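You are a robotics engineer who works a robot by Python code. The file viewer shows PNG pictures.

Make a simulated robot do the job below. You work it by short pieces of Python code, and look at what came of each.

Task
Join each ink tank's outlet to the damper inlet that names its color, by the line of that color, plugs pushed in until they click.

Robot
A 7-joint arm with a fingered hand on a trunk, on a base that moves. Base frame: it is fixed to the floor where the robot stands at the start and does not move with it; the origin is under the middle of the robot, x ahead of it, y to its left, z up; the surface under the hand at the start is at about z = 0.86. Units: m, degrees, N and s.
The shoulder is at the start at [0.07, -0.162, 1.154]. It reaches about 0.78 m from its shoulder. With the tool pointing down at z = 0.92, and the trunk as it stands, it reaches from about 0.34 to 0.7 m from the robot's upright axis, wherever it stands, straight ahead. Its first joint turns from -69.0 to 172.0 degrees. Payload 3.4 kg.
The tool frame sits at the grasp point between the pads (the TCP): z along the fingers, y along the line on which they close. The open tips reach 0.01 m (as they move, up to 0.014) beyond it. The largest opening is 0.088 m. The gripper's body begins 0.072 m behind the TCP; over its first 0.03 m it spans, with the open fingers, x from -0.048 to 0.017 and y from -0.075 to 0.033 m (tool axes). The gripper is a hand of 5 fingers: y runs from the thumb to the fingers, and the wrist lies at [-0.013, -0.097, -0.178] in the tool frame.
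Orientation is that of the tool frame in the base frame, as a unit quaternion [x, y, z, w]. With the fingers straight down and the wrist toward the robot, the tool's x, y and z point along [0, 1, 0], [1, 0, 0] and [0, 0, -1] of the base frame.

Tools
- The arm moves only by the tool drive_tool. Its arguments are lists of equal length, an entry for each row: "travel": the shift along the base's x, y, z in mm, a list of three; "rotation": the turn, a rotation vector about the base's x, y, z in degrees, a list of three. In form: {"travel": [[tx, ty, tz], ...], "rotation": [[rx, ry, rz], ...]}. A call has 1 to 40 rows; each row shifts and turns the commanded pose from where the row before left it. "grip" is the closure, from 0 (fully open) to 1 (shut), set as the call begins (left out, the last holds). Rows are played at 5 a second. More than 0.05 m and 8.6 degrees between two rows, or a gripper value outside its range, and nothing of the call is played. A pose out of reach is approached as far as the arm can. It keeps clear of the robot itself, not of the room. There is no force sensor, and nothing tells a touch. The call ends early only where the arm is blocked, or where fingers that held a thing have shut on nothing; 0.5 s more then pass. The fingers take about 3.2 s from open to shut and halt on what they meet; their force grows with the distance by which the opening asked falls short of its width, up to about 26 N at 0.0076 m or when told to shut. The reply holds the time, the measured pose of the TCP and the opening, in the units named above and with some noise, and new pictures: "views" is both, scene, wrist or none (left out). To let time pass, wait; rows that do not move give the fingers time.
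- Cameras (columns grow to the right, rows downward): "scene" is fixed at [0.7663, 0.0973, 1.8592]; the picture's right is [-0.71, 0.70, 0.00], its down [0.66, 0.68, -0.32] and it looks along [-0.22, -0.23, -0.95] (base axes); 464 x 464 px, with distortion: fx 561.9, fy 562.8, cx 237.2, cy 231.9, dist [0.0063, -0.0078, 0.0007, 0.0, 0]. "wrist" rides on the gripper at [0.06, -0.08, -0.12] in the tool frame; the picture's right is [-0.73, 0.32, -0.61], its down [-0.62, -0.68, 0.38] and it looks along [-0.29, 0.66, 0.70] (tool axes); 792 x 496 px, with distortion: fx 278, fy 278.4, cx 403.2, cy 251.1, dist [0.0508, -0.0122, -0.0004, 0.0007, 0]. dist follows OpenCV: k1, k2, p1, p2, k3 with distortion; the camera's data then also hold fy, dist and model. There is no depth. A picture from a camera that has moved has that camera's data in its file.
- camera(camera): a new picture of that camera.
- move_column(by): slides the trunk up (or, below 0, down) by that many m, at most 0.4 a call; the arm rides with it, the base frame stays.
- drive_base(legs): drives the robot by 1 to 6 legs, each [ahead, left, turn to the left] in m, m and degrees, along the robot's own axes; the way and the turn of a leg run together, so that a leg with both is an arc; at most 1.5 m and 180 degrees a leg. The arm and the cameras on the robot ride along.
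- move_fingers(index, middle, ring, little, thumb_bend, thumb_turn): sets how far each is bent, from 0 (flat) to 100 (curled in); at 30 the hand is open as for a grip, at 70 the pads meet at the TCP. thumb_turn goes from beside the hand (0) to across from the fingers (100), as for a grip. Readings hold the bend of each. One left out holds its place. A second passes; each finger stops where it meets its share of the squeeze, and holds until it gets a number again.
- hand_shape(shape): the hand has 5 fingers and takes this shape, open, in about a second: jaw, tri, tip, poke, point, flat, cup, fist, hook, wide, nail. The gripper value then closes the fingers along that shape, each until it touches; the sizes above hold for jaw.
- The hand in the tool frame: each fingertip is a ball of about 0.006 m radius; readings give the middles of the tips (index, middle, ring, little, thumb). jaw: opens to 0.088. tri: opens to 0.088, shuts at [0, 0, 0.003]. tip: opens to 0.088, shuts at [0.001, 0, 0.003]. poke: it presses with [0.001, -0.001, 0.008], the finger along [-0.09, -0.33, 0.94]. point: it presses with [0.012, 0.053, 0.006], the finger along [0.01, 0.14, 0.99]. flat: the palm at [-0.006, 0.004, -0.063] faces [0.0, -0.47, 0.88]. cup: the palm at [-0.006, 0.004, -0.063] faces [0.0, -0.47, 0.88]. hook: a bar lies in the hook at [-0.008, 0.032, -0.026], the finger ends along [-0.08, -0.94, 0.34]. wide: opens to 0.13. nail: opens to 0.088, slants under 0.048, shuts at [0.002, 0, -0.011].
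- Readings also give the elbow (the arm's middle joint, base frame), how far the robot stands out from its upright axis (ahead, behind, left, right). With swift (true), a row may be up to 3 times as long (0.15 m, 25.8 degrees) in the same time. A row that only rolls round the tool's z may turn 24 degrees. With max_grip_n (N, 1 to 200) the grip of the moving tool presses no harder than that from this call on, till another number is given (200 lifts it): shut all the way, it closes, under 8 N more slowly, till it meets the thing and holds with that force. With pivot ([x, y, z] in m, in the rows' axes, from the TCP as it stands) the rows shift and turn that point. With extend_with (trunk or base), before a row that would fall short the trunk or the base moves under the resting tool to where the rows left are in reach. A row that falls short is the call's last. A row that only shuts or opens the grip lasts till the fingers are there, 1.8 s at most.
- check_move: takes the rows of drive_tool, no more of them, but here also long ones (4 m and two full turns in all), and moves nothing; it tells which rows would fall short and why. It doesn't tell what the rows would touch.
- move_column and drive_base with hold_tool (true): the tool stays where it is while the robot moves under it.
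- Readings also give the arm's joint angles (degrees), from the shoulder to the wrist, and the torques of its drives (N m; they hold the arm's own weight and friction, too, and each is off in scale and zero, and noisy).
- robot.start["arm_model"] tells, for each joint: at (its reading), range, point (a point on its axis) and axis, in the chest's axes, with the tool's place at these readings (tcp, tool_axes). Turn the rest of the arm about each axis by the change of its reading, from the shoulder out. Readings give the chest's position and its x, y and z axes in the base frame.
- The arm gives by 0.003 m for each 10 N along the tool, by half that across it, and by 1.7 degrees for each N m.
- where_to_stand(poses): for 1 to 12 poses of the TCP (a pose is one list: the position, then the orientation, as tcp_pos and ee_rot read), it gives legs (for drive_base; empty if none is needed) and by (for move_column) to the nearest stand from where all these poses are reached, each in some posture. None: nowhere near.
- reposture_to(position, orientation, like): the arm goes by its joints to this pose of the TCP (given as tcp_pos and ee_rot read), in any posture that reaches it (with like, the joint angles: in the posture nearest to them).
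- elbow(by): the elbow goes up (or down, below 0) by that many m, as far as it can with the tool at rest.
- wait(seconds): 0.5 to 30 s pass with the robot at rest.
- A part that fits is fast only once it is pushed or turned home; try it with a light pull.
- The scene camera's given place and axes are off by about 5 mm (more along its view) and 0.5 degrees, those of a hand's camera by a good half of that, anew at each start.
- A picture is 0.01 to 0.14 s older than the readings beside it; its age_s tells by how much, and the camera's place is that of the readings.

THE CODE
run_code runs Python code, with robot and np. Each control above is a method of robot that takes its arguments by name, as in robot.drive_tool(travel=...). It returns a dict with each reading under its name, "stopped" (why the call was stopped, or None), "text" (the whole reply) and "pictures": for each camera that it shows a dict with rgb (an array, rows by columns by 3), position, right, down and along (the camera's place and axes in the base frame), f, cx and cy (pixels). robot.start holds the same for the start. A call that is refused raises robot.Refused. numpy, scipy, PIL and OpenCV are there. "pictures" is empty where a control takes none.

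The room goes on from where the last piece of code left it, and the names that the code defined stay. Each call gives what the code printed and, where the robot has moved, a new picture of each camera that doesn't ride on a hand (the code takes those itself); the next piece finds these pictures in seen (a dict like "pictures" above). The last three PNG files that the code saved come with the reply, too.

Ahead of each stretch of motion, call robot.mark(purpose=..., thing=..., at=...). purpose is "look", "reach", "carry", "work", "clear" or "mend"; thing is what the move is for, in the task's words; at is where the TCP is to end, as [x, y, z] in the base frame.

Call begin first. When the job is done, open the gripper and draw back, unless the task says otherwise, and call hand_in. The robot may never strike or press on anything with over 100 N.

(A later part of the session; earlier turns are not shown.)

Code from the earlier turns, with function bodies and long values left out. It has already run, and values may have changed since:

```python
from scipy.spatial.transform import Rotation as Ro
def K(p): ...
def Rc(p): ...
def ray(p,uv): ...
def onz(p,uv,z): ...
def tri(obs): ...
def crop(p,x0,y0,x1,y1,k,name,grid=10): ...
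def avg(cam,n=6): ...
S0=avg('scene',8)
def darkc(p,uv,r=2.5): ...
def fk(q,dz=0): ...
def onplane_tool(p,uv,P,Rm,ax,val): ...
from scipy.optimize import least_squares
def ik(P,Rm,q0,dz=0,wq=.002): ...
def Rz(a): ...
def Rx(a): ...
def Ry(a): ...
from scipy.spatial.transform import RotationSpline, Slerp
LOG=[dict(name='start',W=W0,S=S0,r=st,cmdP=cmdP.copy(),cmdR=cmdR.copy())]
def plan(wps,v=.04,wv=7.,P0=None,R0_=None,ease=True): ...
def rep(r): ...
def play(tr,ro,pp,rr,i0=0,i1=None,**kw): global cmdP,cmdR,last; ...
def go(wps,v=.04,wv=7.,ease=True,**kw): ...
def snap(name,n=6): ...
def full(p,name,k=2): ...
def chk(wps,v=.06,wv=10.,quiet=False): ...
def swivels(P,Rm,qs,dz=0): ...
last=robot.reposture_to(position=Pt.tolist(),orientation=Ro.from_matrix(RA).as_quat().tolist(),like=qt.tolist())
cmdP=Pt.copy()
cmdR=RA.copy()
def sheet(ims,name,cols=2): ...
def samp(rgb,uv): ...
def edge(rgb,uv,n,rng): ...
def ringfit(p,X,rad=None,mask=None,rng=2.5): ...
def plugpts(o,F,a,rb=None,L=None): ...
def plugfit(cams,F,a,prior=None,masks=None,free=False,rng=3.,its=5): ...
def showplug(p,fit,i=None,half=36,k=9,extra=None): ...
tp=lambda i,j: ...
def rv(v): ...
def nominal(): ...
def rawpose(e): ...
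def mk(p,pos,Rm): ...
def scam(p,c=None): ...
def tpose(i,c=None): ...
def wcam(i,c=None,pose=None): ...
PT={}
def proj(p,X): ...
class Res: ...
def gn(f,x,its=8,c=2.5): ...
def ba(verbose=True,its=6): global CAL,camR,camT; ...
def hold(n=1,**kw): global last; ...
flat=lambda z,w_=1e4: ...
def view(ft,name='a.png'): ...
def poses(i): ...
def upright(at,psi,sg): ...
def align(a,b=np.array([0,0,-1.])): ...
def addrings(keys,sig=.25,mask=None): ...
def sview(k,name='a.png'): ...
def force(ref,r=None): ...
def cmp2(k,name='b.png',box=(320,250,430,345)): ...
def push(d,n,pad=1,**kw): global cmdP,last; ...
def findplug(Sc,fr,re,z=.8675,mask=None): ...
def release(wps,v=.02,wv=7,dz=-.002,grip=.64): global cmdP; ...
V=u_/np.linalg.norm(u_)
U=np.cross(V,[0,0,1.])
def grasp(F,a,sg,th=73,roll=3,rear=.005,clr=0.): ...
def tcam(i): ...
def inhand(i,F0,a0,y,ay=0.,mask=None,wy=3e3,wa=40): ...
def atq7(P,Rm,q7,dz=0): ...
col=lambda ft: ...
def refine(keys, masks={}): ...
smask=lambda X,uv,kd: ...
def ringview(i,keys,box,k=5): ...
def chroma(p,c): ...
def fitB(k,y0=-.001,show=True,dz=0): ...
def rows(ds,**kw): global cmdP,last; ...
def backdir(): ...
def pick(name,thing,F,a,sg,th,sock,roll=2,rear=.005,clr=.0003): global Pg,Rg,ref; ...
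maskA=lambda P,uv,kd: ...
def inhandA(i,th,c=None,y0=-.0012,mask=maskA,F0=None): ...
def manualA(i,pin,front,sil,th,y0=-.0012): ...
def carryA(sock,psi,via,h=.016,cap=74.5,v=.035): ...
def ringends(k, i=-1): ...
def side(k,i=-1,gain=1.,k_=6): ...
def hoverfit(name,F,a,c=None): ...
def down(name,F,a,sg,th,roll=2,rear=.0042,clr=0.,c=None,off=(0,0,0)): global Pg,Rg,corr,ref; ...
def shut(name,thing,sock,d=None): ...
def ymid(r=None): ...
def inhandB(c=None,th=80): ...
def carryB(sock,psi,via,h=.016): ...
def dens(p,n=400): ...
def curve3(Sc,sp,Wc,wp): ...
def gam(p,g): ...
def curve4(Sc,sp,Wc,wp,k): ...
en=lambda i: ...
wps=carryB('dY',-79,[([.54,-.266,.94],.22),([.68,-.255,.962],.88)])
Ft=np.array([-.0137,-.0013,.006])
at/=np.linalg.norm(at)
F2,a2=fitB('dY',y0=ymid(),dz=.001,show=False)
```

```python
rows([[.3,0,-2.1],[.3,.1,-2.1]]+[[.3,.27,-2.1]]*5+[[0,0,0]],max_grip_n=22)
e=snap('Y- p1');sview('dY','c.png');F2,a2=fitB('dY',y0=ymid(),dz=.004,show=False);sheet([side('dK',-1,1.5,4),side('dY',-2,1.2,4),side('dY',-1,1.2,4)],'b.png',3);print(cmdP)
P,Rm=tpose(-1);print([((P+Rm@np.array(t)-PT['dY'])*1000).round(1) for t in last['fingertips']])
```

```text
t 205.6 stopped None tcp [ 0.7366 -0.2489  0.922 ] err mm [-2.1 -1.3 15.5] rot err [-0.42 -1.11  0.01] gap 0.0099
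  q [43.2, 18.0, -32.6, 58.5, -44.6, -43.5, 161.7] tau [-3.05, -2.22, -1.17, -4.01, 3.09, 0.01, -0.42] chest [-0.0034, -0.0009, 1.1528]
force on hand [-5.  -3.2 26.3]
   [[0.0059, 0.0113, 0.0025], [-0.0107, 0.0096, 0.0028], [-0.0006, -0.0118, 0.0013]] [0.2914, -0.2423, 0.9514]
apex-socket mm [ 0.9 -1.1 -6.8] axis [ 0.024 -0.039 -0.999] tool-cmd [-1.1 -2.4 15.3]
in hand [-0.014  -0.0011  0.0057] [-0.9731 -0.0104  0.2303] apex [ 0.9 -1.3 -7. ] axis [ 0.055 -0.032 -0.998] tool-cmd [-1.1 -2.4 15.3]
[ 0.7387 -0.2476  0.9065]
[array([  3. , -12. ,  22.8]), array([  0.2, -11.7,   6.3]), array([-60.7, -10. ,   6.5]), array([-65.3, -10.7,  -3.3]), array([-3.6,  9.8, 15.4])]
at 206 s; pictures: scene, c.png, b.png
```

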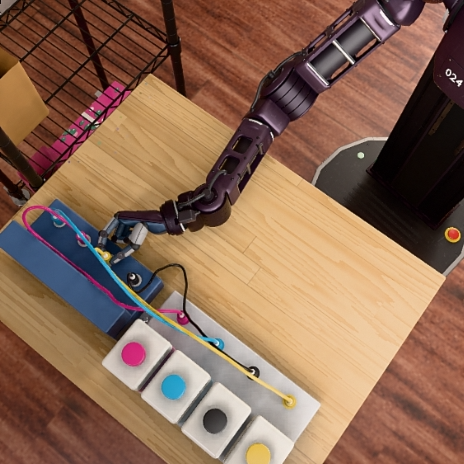

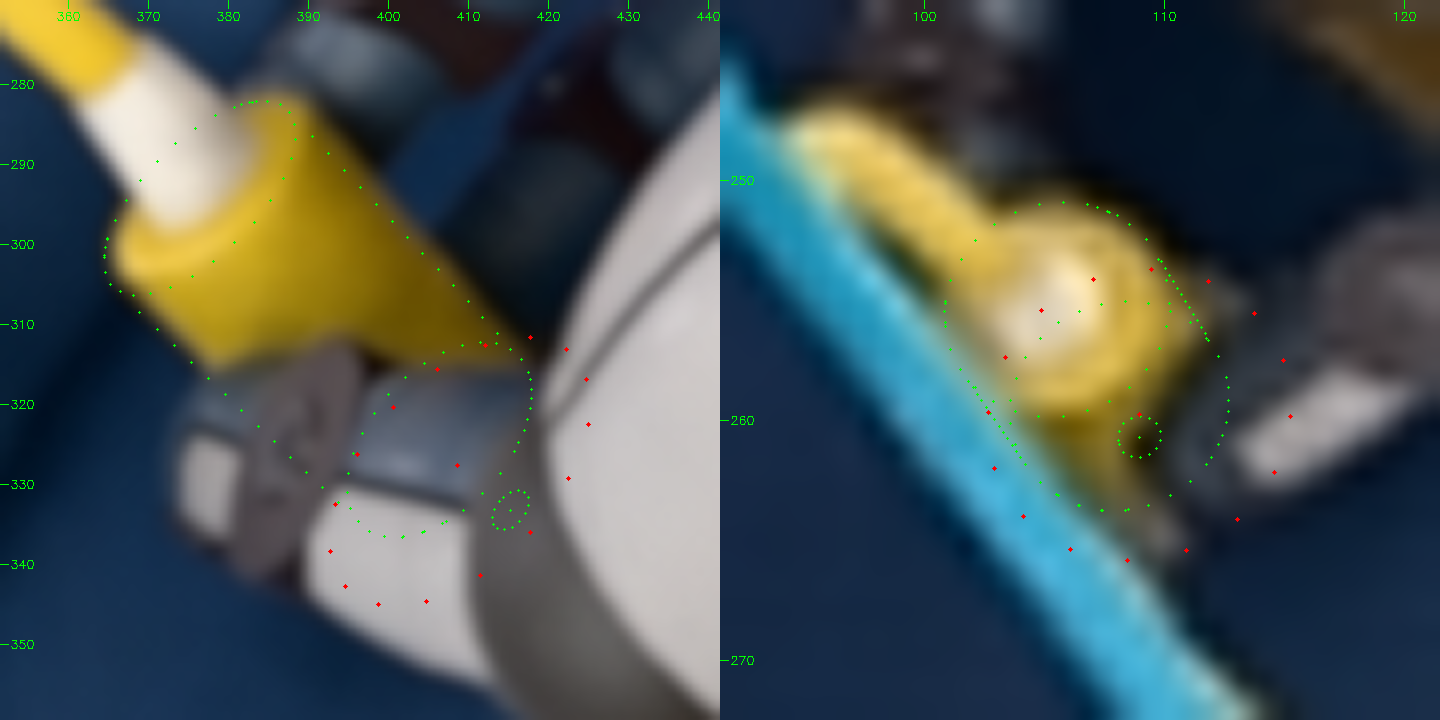

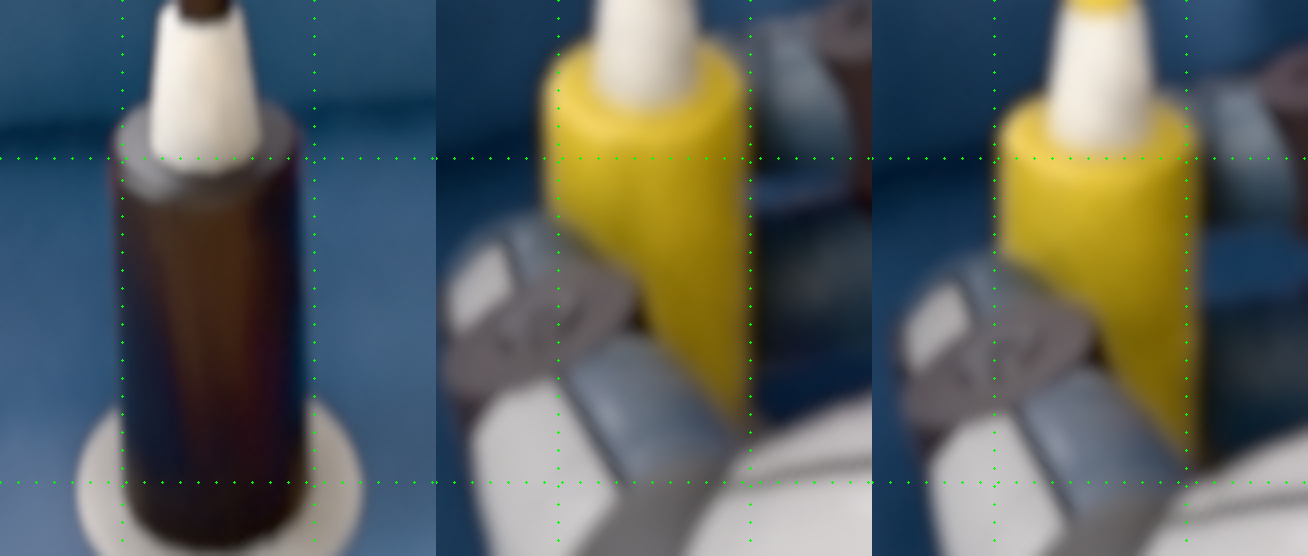

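```python
def wrench(r,ref):
    P,Rm,pts,axs=fk(r['joint angles']);sg=np.array([.4,.35,.2,.3,.08,.08,.04]);d=np.array(r['joint torques'])-ref['joint torques']
    def f(x):
        X=P+[x[3]/1000,x[4]/1000,-.015];return (np.cross(axs,X-pts)@x[:3]+d)/sg
    s=least_squares(f,[0,0,15,0,0.]);print('F',s.x[:3].round(1),'at',s.x[3:].round(0),s.fun.round(1))
nm={l['name']:i for i,l in enumerate(LOG)}
for p,q in(('K- p2','K- near2'),('C- p1','C- near'),('M- in3','M- near'),('Y- in','Y- near'),('Y- p1','Y- near')):
    print(p,(tpose(nm[p])[0]-PT['d'+p[0]])*1000,tpose(nm[p])[1].round(3).tolist());wrench(LOG[nm[p]]['r'],LOG[nm[q]]['r'])
def sc(p,k):
    c=proj(scam(S0),PT[k])[0].round().astype(int);return crop(gam(LOG[nm[p]]['S'],1.6),c[0]-30,c[1]-52,c[0]+45,c[1]+15,9,None)
sheet([sc('K- p2','dK'),sc('Y- p1','dY')],'a.png');sheet([sc('Y- near','dY'),sc('Y- in','dY')],'b.png');crop(gam(e['W'],1.5),330,200,560,400,5,'c.png',20);print(last['bend'],LOG[nm['Y- near']]['r']['fingertips'],last['fingertips'])
```

```text
K- p2 [-3.5487  0.5653 11.5282] [[0.177, 0.222, 0.959], [0.087, -0.974, 0.209], [0.98, 0.047, -0.191]]
F [-2.6 -3.5 13.9] at [ 37. -23.] [-2.3 -1.1  2.8  0.7 -0.5  0.9 -0.3]
C- p1 [-2.933  -0.148  13.8539] [[0.177, 0.173, 0.969], [0.059, -0.985, 0.165], [0.982, 0.028, -0.185]]
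F [-0.6 -3.5 15.2] at [ 23. -17.] [ 0.4 -0.9  0.6 -0.1 -0.4 -0.3  0. ]
M- in3 [-2.956  -0.188  11.8345] [[0.182, 0.191, 0.965], [0.08, -0.981, 0.179], [0.98, 0.044, -0.194]]
F [ 9.9 -6.8 10.2] at [172. -80.] [-1.2  1.9 -0.1  0.8  0.3  0.7  0.2]
Y- in [-3.3867 -0.9069 20.6288] [[0.187, 0.192, 0.963], [0.077, -0.981, 0.181], [0.979, 0.04, -0.198]]
F [-1.6 -0.8  5.5] at [ 57. -32.] [-1.8  0.   1.7  0.6 -0.3  0.6 -0.2]
Y- p1 [-2.5335 -1.9189 16.8242] [[0.17, 0.191, 0.967], [0.086, -0.98, 0.178], [0.982, 0.053, -0.183]]
F [ 2.2 -4.2 19.8] at [ 92. -56.] [-2.7  1.2  2.   1.9 -0.   1.1 -0.2]
[65.0, 67.0, 100.0, 100.0, 64.0, 100.0] [[0.0069, 0.0094, 0.0025], [-0.0074, 0.0093, 0.0027], [-0.0209, -0.0045, -0.0542], [-0.0312, -0.0044, -0.0586], [0.0002, -0.0132, 0.0019]] [[0.0059, 0.0113, 0.0025], [-0.0107, 0.0096, 0.0028], [-0.0208, -0.0037, -0.0558], [-0.0312, -0.0044, -0.0586], [-0.0006, -0.0118, 0.0013]]
at 206 s; pictures: a.png, b.png, c.png
```

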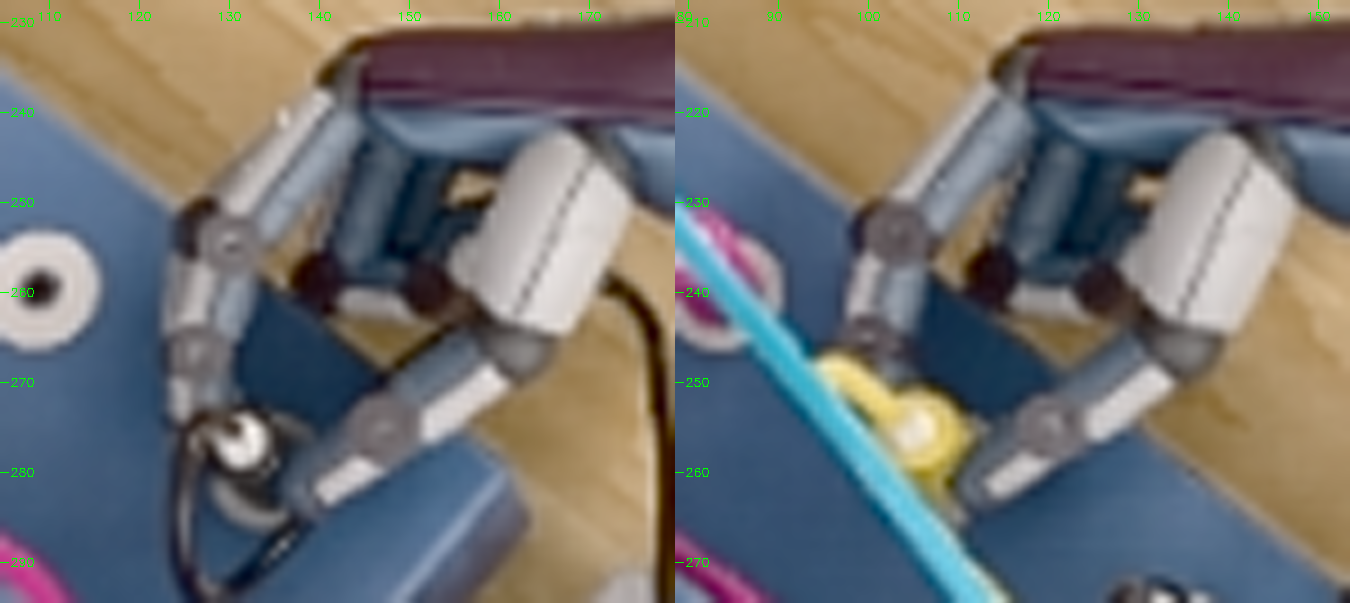

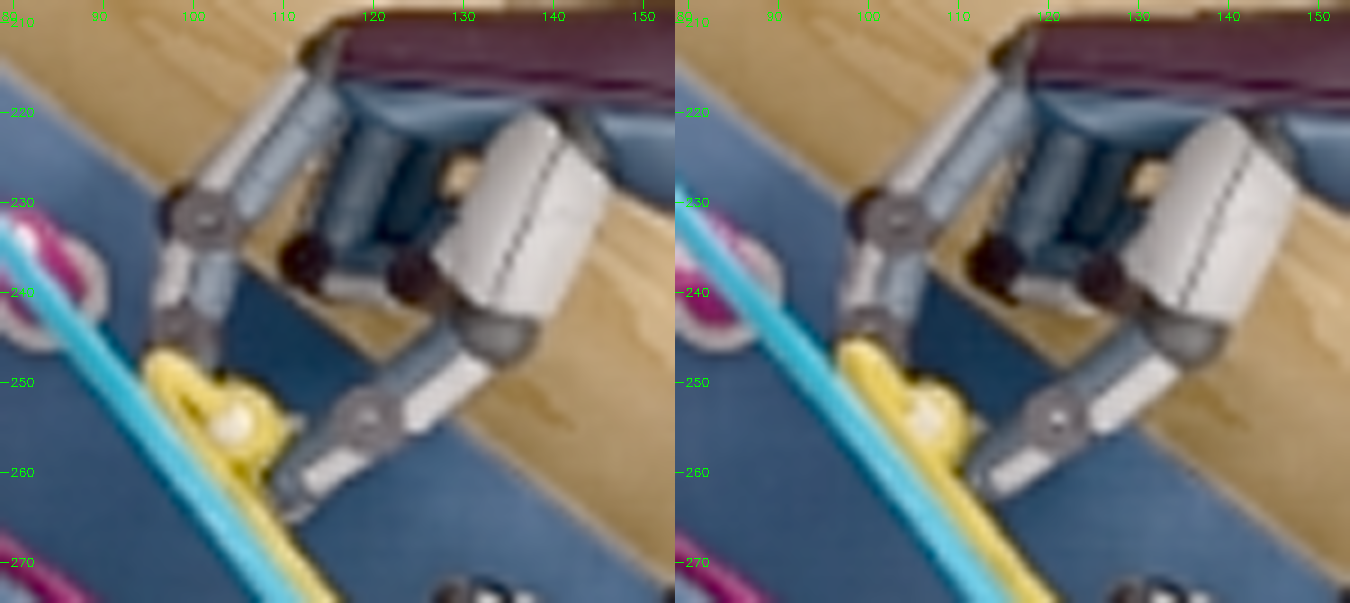

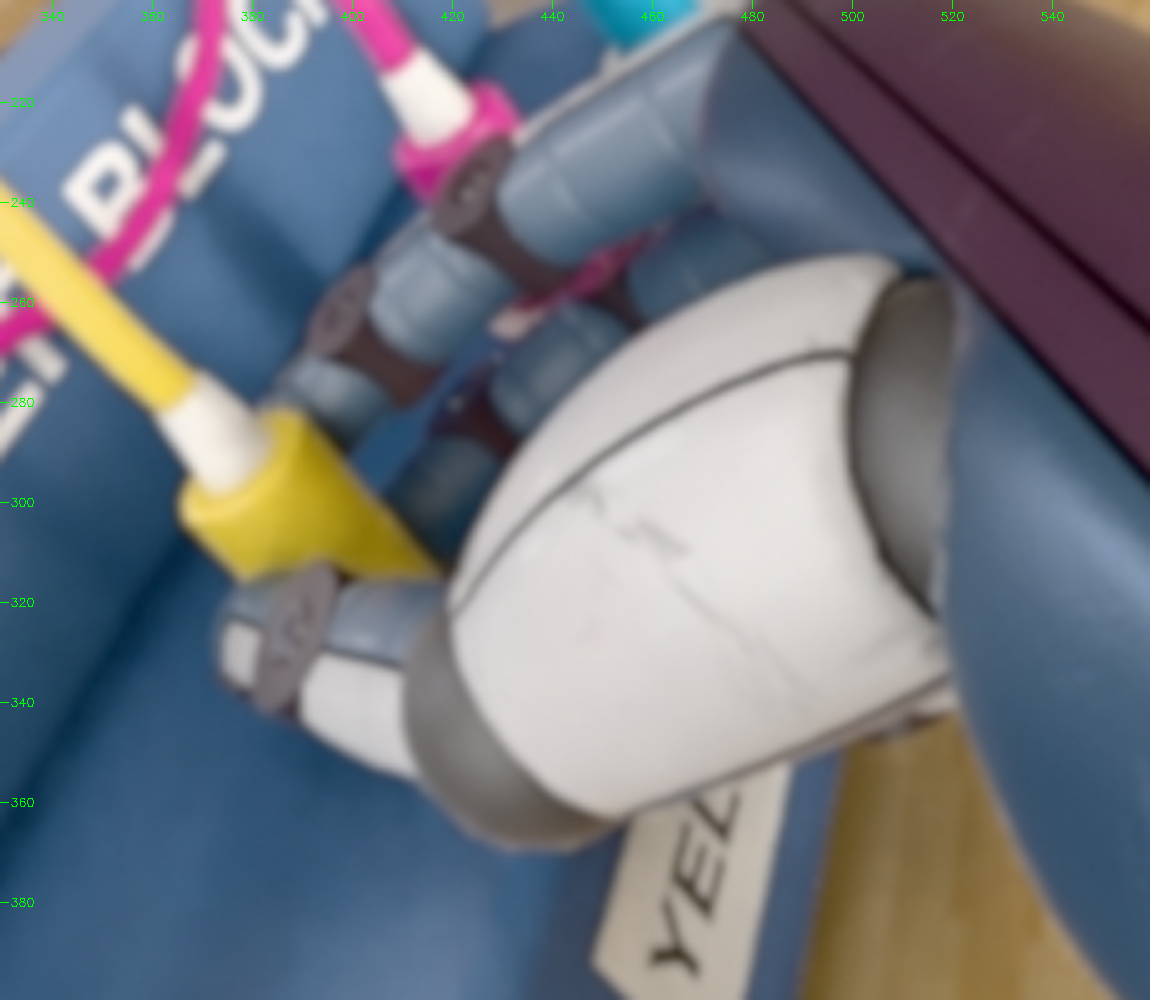

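```python
robot.mark(purpose='work',thing='light pull on the yellow plug in the YELLOW inlet',at=[.737,-.248,.924])
rows([[-.35,-.14,3.25]]*6+[[0,0,0]],max_grip_n=20)
e=snap('Y- pull');sview('dY','c.png');F2,a2=fitB('dY',y0=ymid(),dz=0,show=False);sheet([side('dK',-1,1.5,4),side('dY',-2,1.2,4),side('dY',-1,1.2,4),side('dM',-1,1.2,4)],'b.png',4);print(cmdP)
P,Rm=tpose(-1);print([((P+Rm@np.array(t)-PT['dY'])*1000).round(1) for t in last['fingertips']])
```

```text
t 208.3 stopped None tcp [ 0.7375 -0.2489  0.9249] err mm [ 0.9 -0.5 -1.1] rot err [ 0.21  0.01 -0.01] gap 0.0093
  q [41.6, 17.0, -27.8, 61.9, -42.4, -43.6, 154.8] tau [13.18, 1.14, 1.91, 3.69, -0.54, 0.2, -0.03] chest [0.0014, -0.0016, 1.1545]
force on hand [ 3.1 -2.4  0.3]
   [[0.008, 0.0103, 0.0031], [-0.0073, 0.0086, 0.0029], [0.0047, -0.0128, 0.0022]] [0.2873, -0.24, 0.948]
apex-socket mm [ 0.2  0.3 -3.8] axis [ 0.003 -0.028 -1.   ] tool-cmd [ 0.8 -0.4 -1.2]
in hand [-0.009  -0.0015  0.0081] [-0.9421 -0.0896  0.3232] apex [4.1 2.2 0.4] axis [ 0.114  0.076 -0.991] tool-cmd [ 0.8 -0.4 -1.2]
[ 0.7366 -0.2484  0.926 ]
[array([ 3.8, -9.7, 27.4]), array([ 0.3, -9.3, 12.4]), array([-61.1,  -8.8,  10.6]), array([-65.9,  -9.4,   1. ]), array([-2.1, 12.5, 23.5])]
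at 208 s; pictures: scene, c.png, b.png
```

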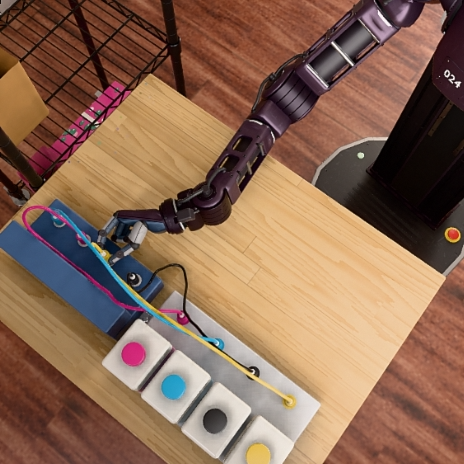

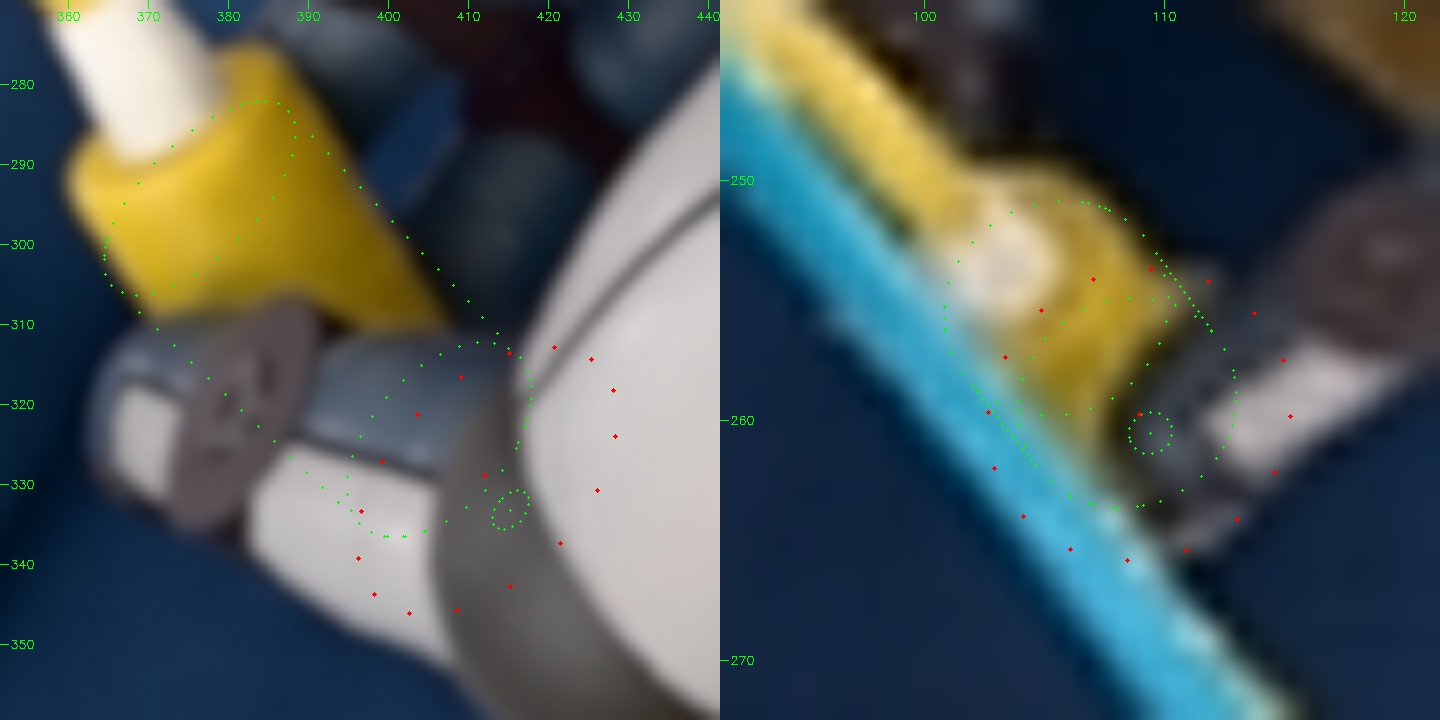

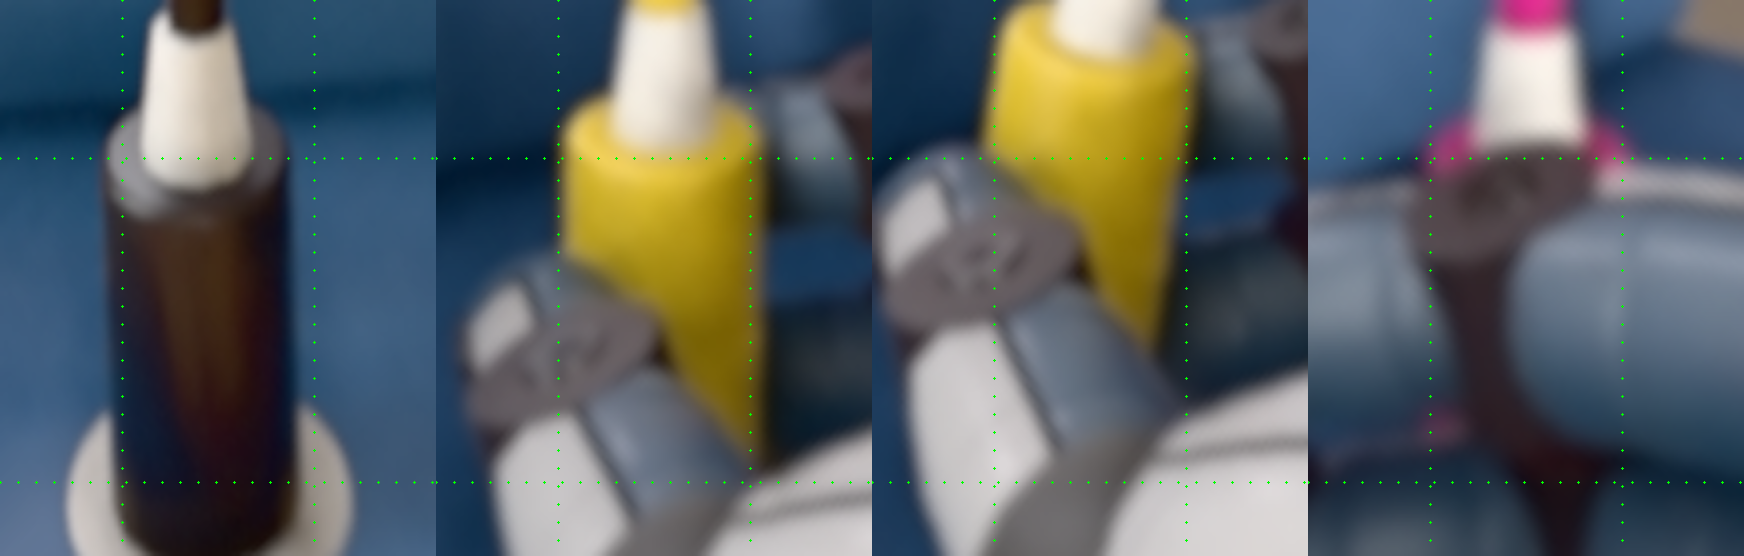

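```python
e=snap('Y- out',10);Ft0,at0=Ft.copy(),at.copy();Ft,at=F2,a2
F2,a2=fitB('dY',y0=ymid())
sheet([sc('Y- p1','dY'),crop(gam(e['S'],1.6),79,208,154,275,9,None)],'b.png')
sheet([crop(gam(LOG[i]['W'],1.6),345,230,475,360,5,None,20) for i in(nm['Y- near'],nm['Y- in'],nm['Y- p1'],-1)],'c.png')
```

```text
in hand [-0.009  -0.0015  0.0082] [-0.9413 -0.0875  0.3261] apex [4.2 2.1 0.4] axis [ 0.117  0.074 -0.99 ] tool-cmd [ 0.8 -0.4 -1.2]
at 208 s; pictures: a.png, b.png, c.png
```

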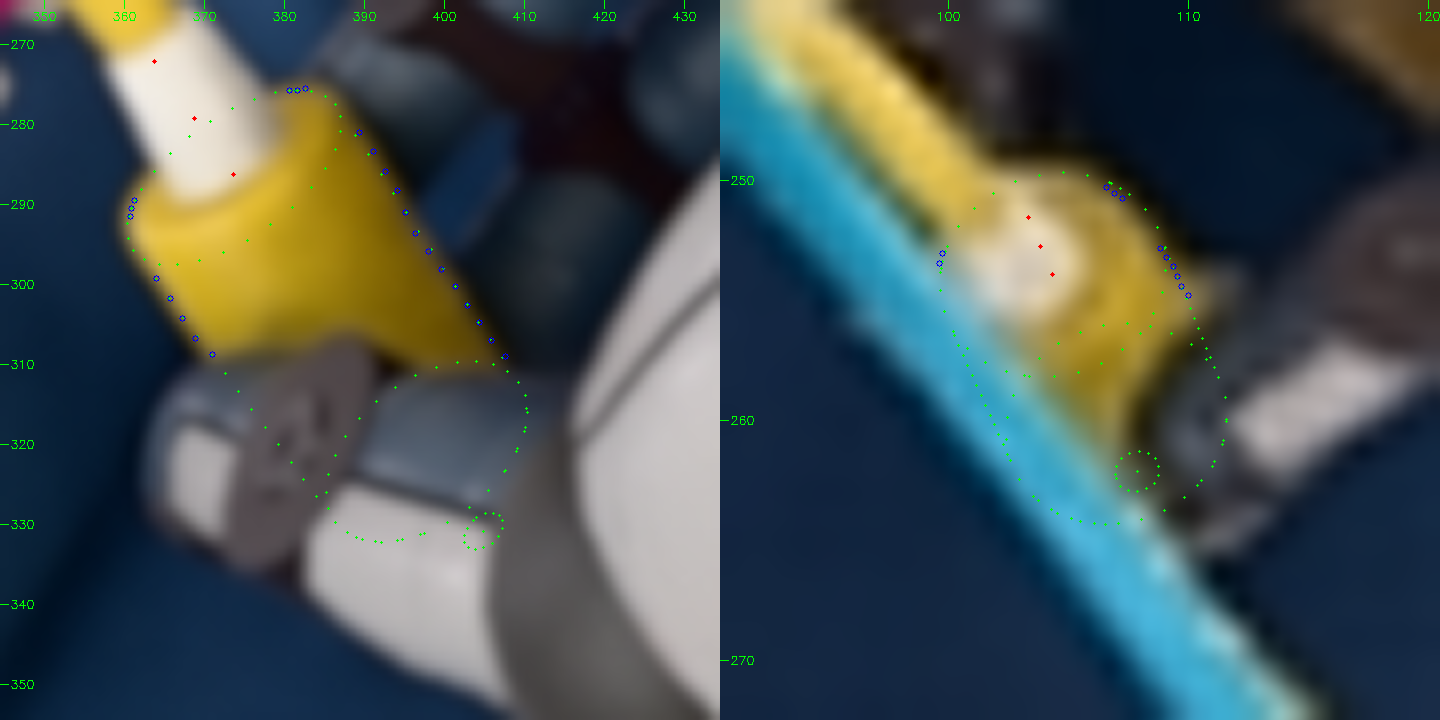

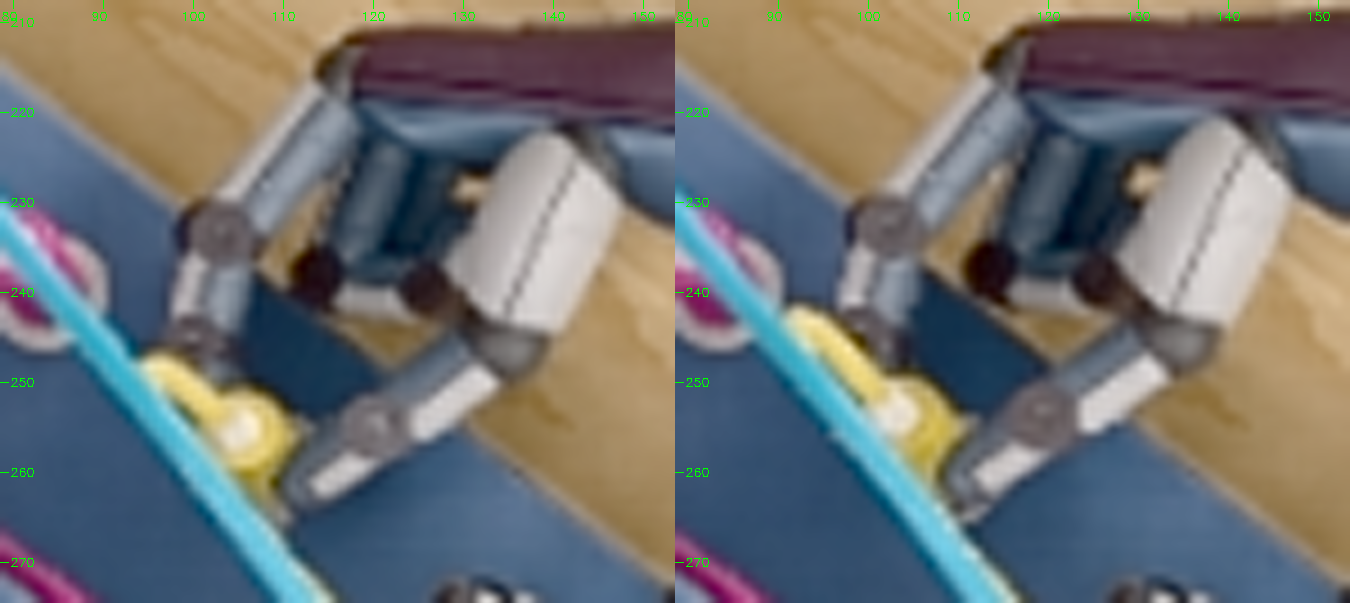

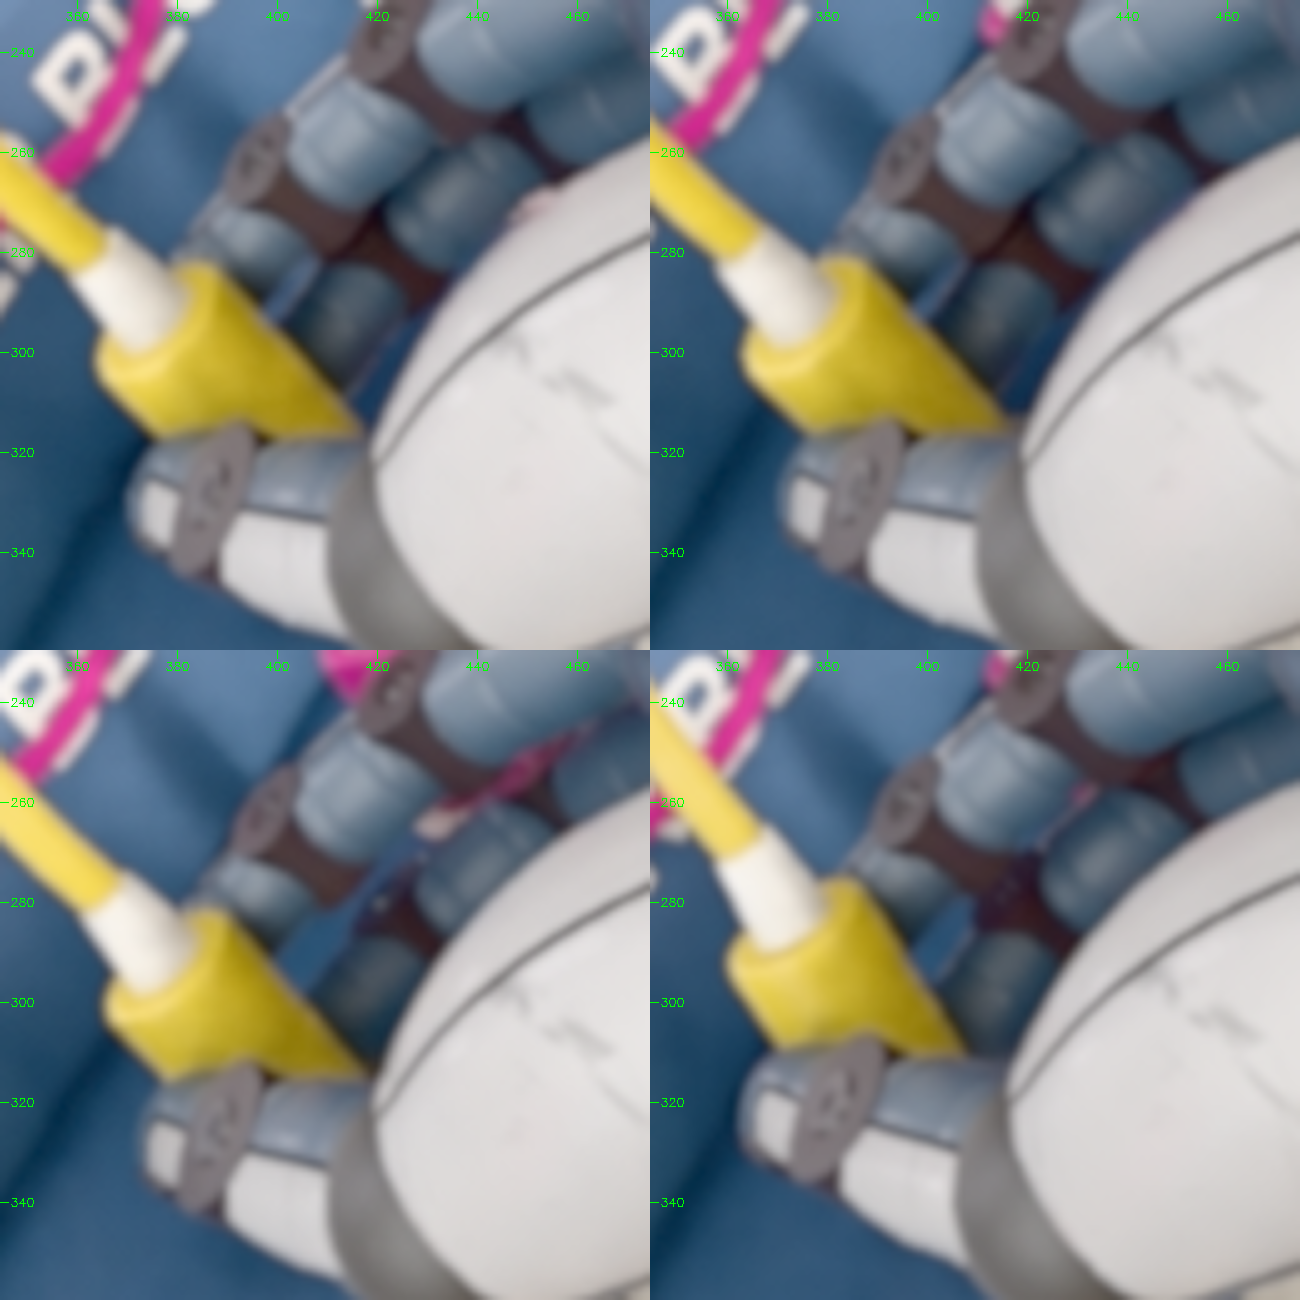

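```python
Sc=scam(e['S'])
uv=lambda X,k:np.round([(X-PT[k])[:2]@U[:2]*1000,(X-PT[k])[:2]@V[:2]*1000,(X-PT[k])[2]*1000],1)
for p in((107,237),(121,248),(90,225)):print('edge',uv(onz(Sc,p,.904),'dY'))
for n,k,p in(('Y- near','dY',(112.3,236.3)),('Y- in','dY',(113.8,236.8)),('Y- p1','dY',(113.7,238)),('K- p2','dK',(139.7,259))):
    P,Rm=tpose(nm[n]);X=onz(Sc,p,P[2]-.013);print(n,uv(X,k),Rm.T@(X-P))
    if n=='Y- p1':kn=Rm.T@(X-P)
for psi in(-79,-84,-88,-92):
    Ri=upright(at0,psi,-1);P=PT['dY']-Ri@np.array([-.0165,-.001,.0065])-[0,0,.004];print(psi,uv(P+Ri@kn,'dY'),uv(P+Ri@[-.01,-.045,-.06],'dY'),atq7(P,Ri,162))
for n,k in(('M- in3','dM'),('C- p1','dC'),('C- in','dC'),('K- in','dK'),('K- p1','dK'),('Y- in','dY'),('Y- p1','dY')):
    P,Rm=tpose(nm[n]);print(n,uv(P+Rm@kn,k))
a=np.array([-.2,-.98,0]);a/=np.linalg.norm(a);F=np.array([.585,-.32,.8677])
Pg,Rg=grasp(F,a,-1,th=80,roll=2,rear=.011);print(Pg,Pg+Rg@F2,Rg@a2)
Rm=Slerp([0,1],Ro.from_matrix([cmdR,Rg]))([.1,.85]).as_matrix()
wps=[(cmdP+[-.004,0,.018],cmdR),([.685,-.262,.958],Rm[0]),([.598,-.302,.925],Rm[1]),(Pg+[0,0,.022],Rg),(Pg+[0,0,.0045],Rg)]
chk(wps);
```

```text
edge [-29.8 -31.5  -0.9]
edge [-29.6   2.2  -0.9]
edge [-28.1 -71.2  -0.9]
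Y- near [-35.  -19.5  13.2] [-0.0205  0.0169 -0.0307]
Y- in [-36.6 -18.8   7.6] [-0.0201  0.016  -0.0307]
Y- p1 [-35.2 -18.9   3.8] [-0.0197  0.0149 -0.0302]
K- p2 [-34.6 -18.1  -1.5] [-0.0198  0.0158 -0.0295]
-79 [-35.7 -17.8   0.4] [-66.1  40.7  15.2] (array([ 44.,  20., -36.,  60., -38., -46., 162.]), array([ 0.2914, -0.2526,  0.9573]), np.float64(0.0))
-84 [-37.1 -14.6   0.4] [-62.3  46.3  15.2] (array([ 44.,  16., -33.,  58., -43., -50., 162.]), array([ 0.2963, -0.2324,  0.9545]), np.float64(0.0))
-88 [-38.1 -12.    0.4] [-58.9  50.6  15.2] (array([ 44.,  12., -28.,  55., -49., -52., 162.]), array([ 0.3007, -0.2132,  0.9535]), np.float64(0.0))
-92 [-38.8  -9.3   0.4] [-55.3  54.6  15.2] (array([ 45.,   7., -22.,  52., -56., -53., 162.]), array([ 0.3053, -0.1899,  0.9542]), np.float64(0.0))
M- in3 [-35.5 -17.   -0.9]
C- p1 [-35.7 -16.2   0.5]
C- in [-36.2 -15.5   9.7]
K- in [-34.5 -19.5   8.6]
K- p1 [-35.6 -17.3  -0.1]
Y- in [-36.1 -17.7   7.9]
Y- p1 [-35.2 -18.9   3.8]
[ 0.5873 -0.3112  0.8701] [ 0.584  -0.321   0.8635] [-0.2769 -0.9474 -0.1606]
12 every row is in reach
at 208 s; pictures: scene
```

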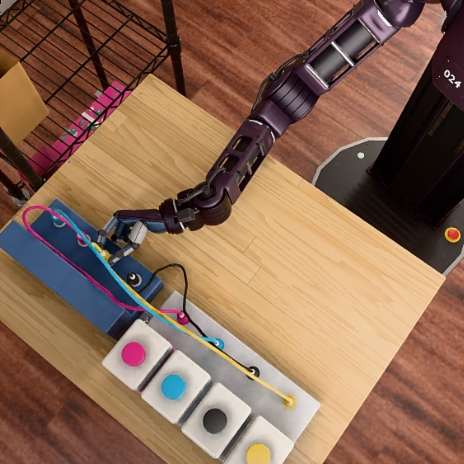

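```python
robot.mark(purpose='mend',thing='yellow line plug: set down to grip it anew after it slipped in the pinch',at=(Pg+[0,0,.0045]).tolist())
go(wps[:-1],v=.025,wv=7,max_grip_n=15);print(last['fingertips'],last['elbow'])
e=snap('Y- lay');Wt=tcam(-1)
ft=plugfit([chroma(Wt,'Y')],F2,a2,prior=lambda F,a:np.array([((F-a*.015)[1]-ymid())*2e3,(a[1]+.08)*20]),masks=[lambda P,uv,kd:uv[:,1]<307],its=6);print(ft['F'],ft['a'],ft['rms'])
P,Rm=tpose(-1);fw=dict(F=P+Rm@ft['F'],a=Rm@ft['a']);print(fw);poses(-1)
sheet([showplug(Wt,ft,0,45,8,col(ft)),showplug(scam(e['S']),fw,None,15,24,col(fw))],'a.png');full(e['W'],'b.png')
```

```text
t 213.2 stopped None tcp [ 0.5866 -0.311   0.8923] err mm [-0.7  0.2  0.2] rot err [-0.07  0.03  0.14] gap 0.0095
  q [57.4, 51.8, -58.3, 91.3, 36.2, -73.7, 44.7] tau [12.26, 3.66, 4.19, 1.26, -0.46, 0.31, 0.02] chest [0.0003, -0.0034, 1.1535]
[[0.0093, 0.0116, 0.0051], [-0.0074, 0.0099, 0.0027], [-0.0221, -0.003, -0.0551], [-0.0309, -0.0045, -0.0597], [0.0031, -0.0123, 0.0015]] [0.2577, -0.389, 1.0524]
[-0.0096 -0.0021  0.007 ] [-0.9501 -0.0889  0.2992] 0.5165412571892131
{'F': array([ 0.5831, -0.3211,  0.8867]), 'a': array([-0.2791, -0.9511, -0.1322])}
Y- lay read-cmd [-0.7  0.2  0.2] cam-cmd [ 0.4  0.1 -0.5] fk-cmd [-2.   1.6  1.1] rot [-0.07  0.03  0.14] [0.01 0.01 0.01] [-0.2  -0.03  0.19]
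at 213 s; pictures: scene, a.png, b.png
```

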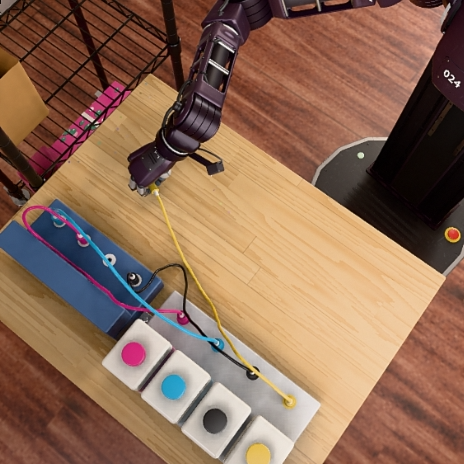

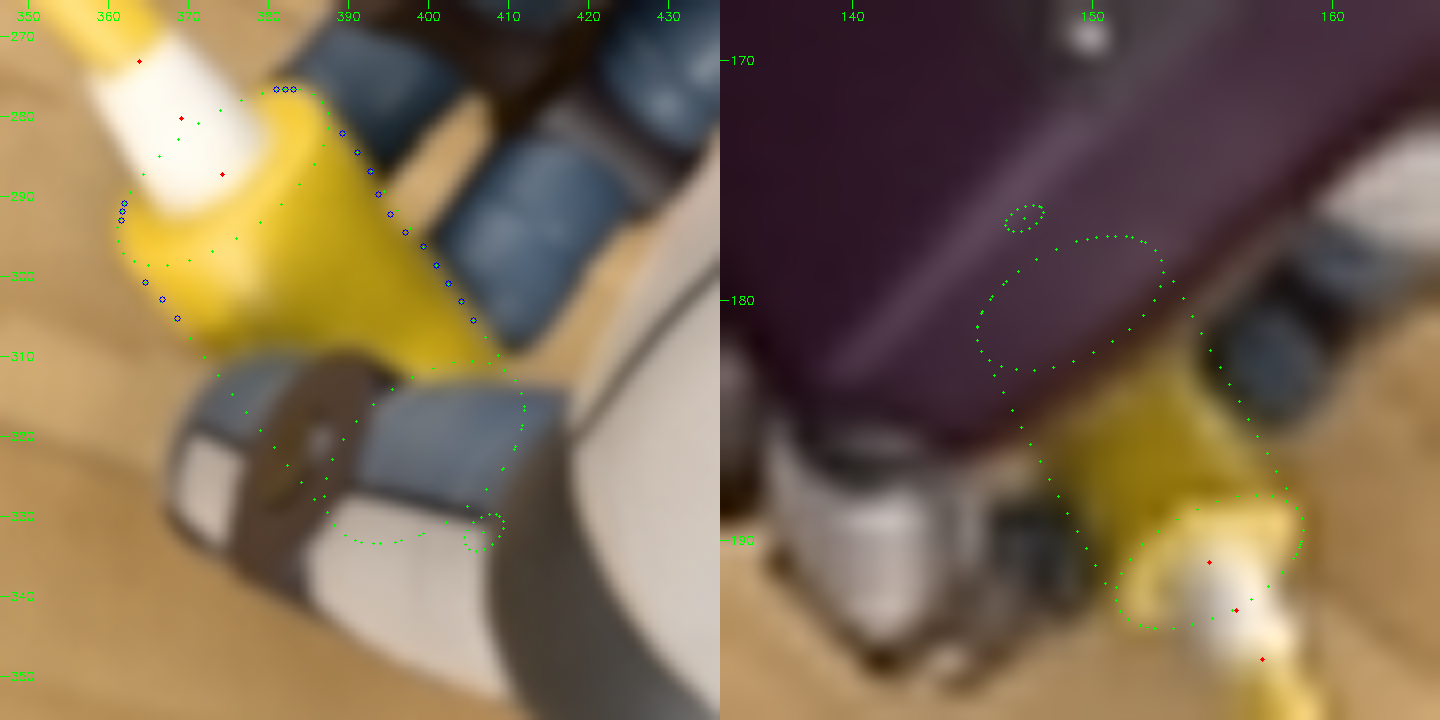

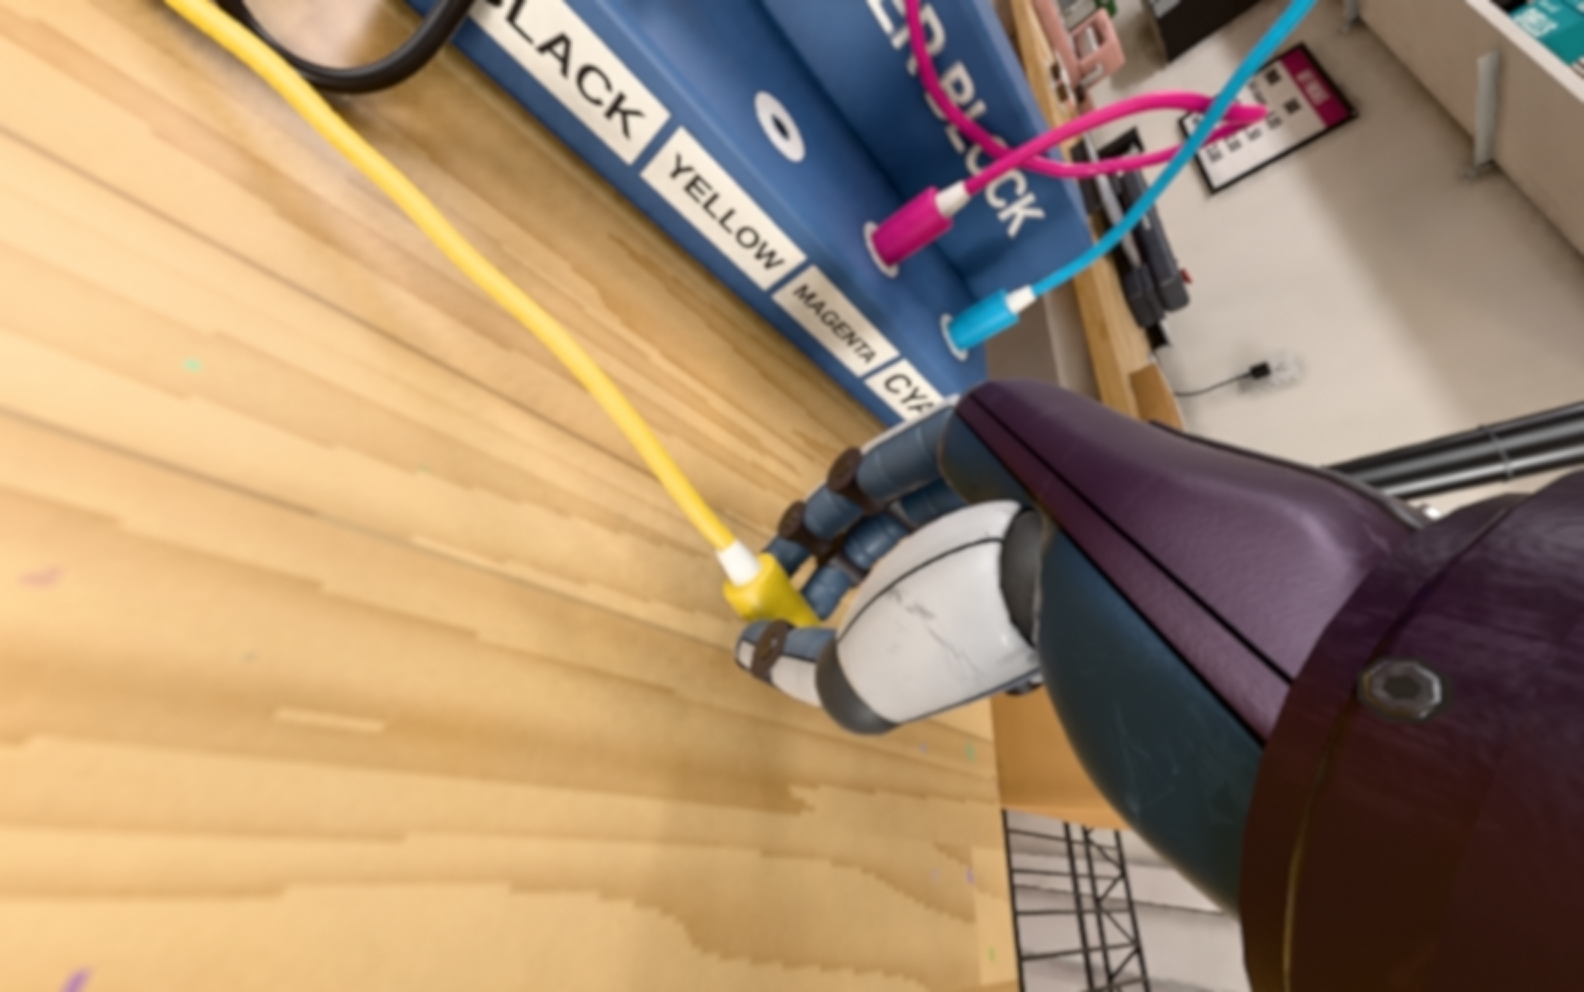

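```python
ref=last
rows([[0,0,-4.5],[0,0,-7],[0,0,-5],[0,0,-3]])
rows([[0,0,-1],[0,0,-.8],[0,0,0]],grip=.71)
def atfit(name,F,a):
    snap(name);poses(-1)
    Wc=wcam(-1);P,Rm=tpose(-1);ft=plugfit([chroma(Wc,'Y')],F,a,prior=flat(.868),masks=[lambda P,uv,kd:uv[:,1]<322],rng=5,its=8)
    corr=grasp(ft['F'],ft['a'],-1,th=80,roll=2,rear=.0035)[0]-P;corr[2]=0;print('plug',ft['F'],ft['a'],'corr mm',corr*1000,'along',corr@a*1000,'tcp z',P[2],'in hand',Rm.T@(ft['F']-P))
    sheet([showplug(Wc,ft,0,45,8),showplug(scam(LOG[-1]['S']),ft,None,15,24)],'a.png');sheet([crop(LOG[i]['W'],330,250,450,370,6,None) for i in(nm['C- at'],-1)],'b.png');return ft,corr
ft,corr=atfit('Y- laid',np.array([.5845,-.3205,.868]),a)
```

```text
t 214.3 stopped None tcp [ 0.5892 -0.311   0.8723] err mm [ 1.9  0.2 -0.3] rot err [-0.07  0.03  0.14] gap 0.0095
  q [55.7, 50.9, -58.7, 89.3, 34.6, -71.3, 45.2] tau [11.41, 3.24, 3.73, 1.5, -0.49, 0.27, 0.1] chest [0.0004, -0.0034, 1.1535]
force on hand [-0.7 -0.   1.6]
   [[0.0093, 0.0116, 0.0051], [-0.0074, 0.0099, 0.0027], [0.0031, -0.0123, 0.0015]] [0.2527, -0.3848, 1.0463]
t 215.4 stopped None tcp [ 0.5873 -0.3114  0.8713] err mm [-0.  -0.2  0.5] rot err [-0.07  0.03  0.14] gap 0.0281
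  q [55.4, 51.0, -58.7, 89.3, 34.5, -71.0, 45.2] tau [11.42, 3.05, 3.9, 0.98, -0.58, 0.37, 0.04] chest [0.0004, -0.0034, 1.1535]
force on hand [-1.9  0.4  2.1]
   [[0.0066, 0.0206, 0.0026], [-0.0069, 0.0191, 0.0022], [0.0004, -0.0207, 0.0019]] [0.2537, -0.3854, 1.0444]
Y- laid read-cmd [-0.  -0.2  0.5] cam-cmd [ 0.9 -1.4  0.8] fk-cmd [-0.3  0.   1.9] rot [-0.07  0.03  0.14] [-0.11 -0.03  0.01] [-0.26 -0.04  0.15]
plug [ 0.5836 -0.3225  0.868 ] [-0.3242 -0.946   0.0002] corr mm [1.6704 5.0338 0.    ] along -5.266188607447201 tcp z 0.8714456220246662 in hand [-0.0104 -0.0021  0.0053]
at 215 s; pictures: scene, a.png, b.png
```

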